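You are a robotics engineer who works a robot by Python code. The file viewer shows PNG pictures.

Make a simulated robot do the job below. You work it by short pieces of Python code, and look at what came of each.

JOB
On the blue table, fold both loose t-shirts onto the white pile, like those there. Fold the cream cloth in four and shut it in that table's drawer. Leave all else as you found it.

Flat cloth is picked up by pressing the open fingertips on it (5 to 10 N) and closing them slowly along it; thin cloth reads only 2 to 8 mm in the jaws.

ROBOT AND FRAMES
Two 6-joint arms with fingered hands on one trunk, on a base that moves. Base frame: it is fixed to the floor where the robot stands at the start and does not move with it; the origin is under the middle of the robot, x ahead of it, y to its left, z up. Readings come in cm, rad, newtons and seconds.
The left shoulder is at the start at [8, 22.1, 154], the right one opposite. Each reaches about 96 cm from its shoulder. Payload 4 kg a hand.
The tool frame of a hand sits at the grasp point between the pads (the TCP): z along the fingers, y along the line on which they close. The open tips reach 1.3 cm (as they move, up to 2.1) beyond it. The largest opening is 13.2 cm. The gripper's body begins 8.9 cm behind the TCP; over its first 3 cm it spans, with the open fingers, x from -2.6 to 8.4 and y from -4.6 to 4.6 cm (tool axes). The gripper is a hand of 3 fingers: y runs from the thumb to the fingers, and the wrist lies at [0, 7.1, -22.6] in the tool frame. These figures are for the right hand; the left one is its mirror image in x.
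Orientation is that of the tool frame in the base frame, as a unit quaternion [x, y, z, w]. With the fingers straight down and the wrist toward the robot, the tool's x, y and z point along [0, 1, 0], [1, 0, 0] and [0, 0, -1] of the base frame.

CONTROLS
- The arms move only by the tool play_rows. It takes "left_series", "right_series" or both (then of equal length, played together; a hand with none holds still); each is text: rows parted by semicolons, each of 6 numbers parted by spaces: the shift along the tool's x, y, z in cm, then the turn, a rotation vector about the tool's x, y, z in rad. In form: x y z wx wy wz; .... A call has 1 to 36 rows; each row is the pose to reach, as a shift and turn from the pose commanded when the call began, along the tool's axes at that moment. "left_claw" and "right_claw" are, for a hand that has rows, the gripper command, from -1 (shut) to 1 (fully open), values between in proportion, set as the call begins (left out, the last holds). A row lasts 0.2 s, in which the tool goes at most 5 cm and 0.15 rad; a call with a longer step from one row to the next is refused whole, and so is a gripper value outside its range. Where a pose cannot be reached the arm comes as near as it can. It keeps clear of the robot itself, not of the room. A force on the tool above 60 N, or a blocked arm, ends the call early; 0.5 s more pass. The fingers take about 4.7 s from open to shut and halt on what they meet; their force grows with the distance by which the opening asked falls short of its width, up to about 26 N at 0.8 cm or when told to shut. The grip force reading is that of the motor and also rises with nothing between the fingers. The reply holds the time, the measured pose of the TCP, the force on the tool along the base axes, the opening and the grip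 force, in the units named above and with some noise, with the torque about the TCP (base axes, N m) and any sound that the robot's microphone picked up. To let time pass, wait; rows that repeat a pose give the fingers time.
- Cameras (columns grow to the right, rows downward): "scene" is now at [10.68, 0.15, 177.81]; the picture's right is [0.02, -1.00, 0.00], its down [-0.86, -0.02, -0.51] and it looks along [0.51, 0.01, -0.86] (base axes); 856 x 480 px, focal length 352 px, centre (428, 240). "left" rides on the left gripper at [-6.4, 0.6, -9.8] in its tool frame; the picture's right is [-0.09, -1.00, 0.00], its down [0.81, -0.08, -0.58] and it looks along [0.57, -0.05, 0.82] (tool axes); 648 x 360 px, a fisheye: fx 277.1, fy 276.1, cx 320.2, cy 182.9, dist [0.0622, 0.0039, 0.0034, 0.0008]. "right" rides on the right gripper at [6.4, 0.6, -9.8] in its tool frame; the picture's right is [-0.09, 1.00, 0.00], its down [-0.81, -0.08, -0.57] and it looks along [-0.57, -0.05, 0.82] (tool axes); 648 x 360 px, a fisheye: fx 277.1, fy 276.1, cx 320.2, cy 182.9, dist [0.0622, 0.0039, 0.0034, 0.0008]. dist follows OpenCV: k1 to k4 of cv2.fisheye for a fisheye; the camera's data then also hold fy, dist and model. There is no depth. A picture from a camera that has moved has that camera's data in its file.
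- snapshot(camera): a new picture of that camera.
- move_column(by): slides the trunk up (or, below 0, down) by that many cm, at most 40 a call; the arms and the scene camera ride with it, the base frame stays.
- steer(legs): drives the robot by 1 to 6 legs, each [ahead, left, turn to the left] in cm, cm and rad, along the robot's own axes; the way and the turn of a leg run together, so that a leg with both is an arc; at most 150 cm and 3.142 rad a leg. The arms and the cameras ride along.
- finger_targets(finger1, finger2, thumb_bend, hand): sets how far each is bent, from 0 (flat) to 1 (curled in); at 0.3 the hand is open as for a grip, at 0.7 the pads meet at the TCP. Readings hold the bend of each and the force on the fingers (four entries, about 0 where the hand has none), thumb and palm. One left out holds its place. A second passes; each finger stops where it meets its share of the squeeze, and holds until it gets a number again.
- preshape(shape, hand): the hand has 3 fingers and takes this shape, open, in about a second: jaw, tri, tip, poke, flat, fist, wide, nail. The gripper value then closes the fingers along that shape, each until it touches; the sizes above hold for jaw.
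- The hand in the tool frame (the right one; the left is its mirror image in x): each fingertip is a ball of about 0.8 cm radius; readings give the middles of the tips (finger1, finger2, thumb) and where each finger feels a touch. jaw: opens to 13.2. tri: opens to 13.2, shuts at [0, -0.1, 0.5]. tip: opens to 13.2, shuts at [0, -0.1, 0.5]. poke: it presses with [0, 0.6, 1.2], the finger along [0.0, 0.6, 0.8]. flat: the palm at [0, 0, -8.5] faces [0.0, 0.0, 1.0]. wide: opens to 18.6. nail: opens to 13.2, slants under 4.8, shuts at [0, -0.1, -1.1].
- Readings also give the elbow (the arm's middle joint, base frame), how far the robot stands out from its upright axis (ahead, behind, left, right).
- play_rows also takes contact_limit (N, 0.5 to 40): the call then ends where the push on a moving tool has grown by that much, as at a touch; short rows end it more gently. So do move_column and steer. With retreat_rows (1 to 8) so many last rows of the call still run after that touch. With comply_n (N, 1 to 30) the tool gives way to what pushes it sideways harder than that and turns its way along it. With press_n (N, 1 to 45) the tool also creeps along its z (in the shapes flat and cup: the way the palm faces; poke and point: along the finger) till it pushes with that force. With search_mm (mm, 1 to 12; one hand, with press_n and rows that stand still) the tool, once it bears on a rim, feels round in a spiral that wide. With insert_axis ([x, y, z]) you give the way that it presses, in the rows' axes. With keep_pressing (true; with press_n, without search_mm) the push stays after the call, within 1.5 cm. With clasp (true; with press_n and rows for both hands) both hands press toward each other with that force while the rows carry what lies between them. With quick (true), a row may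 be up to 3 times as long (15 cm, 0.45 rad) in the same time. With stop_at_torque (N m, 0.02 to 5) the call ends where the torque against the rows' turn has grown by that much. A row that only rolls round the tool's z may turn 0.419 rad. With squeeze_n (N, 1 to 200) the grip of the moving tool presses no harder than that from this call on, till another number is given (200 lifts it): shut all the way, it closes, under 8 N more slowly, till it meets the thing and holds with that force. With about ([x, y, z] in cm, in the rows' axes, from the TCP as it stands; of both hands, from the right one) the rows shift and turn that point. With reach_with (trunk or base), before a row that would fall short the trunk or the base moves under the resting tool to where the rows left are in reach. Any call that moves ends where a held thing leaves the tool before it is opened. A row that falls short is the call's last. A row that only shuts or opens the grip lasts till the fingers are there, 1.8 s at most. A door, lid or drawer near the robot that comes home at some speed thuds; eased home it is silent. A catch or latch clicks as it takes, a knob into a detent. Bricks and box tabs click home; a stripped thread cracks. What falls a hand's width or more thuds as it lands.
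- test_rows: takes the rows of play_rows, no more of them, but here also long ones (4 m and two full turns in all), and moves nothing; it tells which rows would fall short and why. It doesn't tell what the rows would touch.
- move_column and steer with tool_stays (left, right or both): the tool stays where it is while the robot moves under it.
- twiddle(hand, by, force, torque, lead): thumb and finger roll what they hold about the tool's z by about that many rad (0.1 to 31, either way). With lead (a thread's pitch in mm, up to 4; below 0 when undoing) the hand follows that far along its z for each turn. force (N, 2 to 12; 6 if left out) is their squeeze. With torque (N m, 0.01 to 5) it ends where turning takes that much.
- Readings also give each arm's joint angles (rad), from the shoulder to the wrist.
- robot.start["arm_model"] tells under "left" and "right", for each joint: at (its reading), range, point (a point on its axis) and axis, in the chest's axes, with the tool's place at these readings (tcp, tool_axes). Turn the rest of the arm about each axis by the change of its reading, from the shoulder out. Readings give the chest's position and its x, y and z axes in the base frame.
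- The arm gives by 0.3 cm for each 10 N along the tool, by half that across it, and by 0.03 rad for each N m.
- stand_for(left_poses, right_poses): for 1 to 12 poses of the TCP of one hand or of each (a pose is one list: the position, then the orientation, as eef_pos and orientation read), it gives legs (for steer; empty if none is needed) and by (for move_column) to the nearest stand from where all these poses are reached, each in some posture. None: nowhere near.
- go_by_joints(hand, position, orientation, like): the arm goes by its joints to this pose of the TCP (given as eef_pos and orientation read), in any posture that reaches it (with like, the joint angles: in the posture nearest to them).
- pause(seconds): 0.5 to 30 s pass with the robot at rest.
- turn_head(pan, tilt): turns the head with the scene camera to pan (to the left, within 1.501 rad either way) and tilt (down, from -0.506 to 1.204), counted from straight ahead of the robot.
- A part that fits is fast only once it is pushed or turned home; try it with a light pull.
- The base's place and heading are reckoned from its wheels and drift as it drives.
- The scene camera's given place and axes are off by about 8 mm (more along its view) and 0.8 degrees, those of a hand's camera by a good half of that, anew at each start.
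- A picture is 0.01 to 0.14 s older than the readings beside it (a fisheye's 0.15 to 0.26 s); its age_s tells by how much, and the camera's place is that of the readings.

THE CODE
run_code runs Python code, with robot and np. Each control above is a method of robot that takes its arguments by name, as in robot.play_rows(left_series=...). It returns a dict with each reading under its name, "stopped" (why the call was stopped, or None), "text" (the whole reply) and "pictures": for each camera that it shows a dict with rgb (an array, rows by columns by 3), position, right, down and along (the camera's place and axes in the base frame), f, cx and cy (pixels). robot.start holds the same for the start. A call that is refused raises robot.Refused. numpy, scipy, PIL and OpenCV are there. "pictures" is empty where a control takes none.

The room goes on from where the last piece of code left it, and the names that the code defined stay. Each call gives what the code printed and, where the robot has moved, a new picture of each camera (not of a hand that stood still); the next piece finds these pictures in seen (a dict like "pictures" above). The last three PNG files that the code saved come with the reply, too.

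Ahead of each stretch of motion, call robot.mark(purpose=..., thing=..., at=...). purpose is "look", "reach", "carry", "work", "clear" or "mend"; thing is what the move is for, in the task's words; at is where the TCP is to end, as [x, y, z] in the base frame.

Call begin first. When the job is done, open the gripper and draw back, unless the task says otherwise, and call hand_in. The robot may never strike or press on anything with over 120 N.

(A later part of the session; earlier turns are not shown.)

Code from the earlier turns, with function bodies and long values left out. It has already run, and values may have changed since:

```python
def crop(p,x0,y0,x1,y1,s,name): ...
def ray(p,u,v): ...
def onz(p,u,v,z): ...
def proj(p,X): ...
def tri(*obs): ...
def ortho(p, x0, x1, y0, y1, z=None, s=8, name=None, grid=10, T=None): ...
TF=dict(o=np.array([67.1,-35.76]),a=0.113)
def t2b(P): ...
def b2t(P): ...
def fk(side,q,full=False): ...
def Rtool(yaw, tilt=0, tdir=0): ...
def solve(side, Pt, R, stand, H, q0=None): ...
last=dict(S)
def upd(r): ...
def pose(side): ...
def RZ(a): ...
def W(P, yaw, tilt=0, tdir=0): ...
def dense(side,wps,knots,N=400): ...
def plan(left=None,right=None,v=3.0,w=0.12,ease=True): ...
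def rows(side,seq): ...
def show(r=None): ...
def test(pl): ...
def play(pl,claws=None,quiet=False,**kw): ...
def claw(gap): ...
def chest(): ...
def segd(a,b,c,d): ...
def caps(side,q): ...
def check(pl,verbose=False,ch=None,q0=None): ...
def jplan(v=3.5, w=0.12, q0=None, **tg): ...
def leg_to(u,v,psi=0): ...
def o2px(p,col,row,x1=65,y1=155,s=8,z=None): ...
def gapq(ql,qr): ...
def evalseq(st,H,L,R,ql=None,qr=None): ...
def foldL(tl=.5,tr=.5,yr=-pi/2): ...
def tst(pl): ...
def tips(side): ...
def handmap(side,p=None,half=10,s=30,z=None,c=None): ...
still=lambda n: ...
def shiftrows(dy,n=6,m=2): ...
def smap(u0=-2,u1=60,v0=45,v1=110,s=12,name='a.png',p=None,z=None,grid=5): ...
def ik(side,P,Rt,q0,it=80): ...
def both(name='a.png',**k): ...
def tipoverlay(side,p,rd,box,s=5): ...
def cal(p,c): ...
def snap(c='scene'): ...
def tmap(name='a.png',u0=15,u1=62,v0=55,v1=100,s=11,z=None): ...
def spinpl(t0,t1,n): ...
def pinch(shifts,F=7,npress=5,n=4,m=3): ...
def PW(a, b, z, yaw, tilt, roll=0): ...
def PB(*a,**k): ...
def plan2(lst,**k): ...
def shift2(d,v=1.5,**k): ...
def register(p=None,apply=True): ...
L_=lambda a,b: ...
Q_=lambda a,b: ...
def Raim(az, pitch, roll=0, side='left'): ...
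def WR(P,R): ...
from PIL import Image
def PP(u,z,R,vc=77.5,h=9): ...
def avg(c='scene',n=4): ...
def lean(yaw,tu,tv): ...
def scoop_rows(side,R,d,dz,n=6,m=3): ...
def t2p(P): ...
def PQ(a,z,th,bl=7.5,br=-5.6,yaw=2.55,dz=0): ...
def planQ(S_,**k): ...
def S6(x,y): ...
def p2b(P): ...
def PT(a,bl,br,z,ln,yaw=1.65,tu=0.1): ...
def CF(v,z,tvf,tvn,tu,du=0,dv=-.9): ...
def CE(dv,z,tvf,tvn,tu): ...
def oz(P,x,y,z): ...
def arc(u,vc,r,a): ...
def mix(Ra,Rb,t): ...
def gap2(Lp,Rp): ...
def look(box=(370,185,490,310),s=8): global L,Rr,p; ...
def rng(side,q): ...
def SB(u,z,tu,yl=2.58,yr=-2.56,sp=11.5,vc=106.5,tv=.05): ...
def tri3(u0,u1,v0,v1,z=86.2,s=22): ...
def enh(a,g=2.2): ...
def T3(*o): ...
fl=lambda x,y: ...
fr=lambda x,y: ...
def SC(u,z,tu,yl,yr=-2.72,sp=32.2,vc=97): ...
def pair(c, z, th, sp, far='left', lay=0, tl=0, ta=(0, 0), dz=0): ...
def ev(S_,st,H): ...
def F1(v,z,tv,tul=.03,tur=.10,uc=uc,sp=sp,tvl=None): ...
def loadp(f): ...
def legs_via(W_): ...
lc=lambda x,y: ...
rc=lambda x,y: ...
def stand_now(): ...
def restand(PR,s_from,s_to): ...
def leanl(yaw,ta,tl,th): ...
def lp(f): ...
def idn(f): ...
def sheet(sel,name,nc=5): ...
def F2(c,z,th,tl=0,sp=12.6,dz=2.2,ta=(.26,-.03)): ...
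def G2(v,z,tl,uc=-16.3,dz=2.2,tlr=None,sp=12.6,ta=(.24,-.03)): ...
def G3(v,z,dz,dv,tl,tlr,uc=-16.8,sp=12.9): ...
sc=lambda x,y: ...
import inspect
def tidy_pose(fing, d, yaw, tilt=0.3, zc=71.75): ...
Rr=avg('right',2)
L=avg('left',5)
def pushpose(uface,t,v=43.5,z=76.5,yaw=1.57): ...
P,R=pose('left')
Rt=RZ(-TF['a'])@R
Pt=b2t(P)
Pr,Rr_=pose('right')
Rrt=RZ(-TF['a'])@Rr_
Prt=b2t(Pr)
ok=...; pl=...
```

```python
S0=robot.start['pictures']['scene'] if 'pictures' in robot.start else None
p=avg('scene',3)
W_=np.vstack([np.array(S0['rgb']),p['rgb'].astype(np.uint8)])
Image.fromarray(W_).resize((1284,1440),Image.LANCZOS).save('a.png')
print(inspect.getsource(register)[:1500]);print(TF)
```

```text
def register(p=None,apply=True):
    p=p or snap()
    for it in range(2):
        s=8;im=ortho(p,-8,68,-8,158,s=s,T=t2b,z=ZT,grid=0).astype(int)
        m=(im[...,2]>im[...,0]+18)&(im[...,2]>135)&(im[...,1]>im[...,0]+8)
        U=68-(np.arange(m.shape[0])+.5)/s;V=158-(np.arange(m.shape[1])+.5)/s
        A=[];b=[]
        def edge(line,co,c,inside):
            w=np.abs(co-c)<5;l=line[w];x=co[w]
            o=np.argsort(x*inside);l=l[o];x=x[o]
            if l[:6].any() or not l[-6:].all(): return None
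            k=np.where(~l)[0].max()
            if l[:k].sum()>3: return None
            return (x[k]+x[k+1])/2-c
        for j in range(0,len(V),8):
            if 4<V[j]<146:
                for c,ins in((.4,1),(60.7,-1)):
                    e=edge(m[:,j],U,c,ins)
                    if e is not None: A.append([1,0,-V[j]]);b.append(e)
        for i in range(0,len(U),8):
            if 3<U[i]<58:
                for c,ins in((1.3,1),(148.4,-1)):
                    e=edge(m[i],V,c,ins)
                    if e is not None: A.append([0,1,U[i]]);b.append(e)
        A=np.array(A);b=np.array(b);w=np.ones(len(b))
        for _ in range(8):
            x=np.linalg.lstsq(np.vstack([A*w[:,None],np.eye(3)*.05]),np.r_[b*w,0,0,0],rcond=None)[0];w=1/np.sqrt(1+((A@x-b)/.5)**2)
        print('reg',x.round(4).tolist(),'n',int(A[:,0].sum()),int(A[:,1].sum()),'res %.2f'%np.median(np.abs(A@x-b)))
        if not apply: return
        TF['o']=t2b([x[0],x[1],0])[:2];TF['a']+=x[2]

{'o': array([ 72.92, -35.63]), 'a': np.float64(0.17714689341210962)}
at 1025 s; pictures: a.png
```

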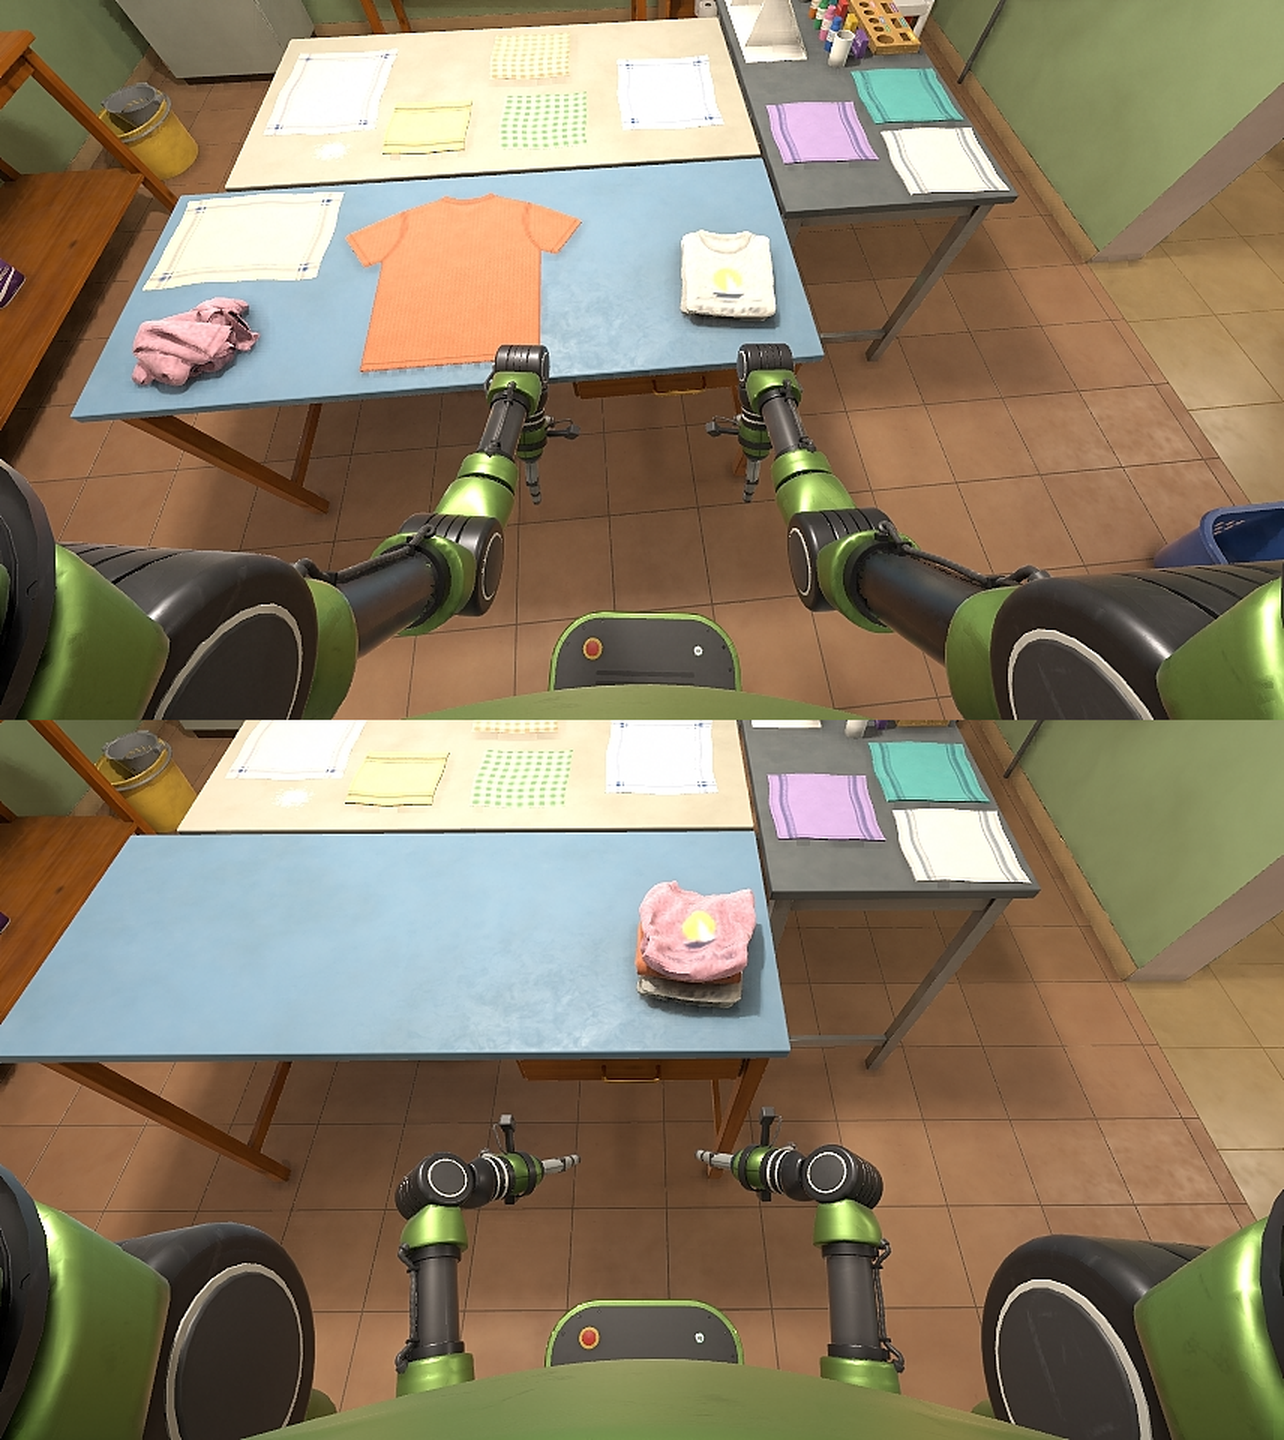

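Request:
hand_in()

```text
Handed in.
```

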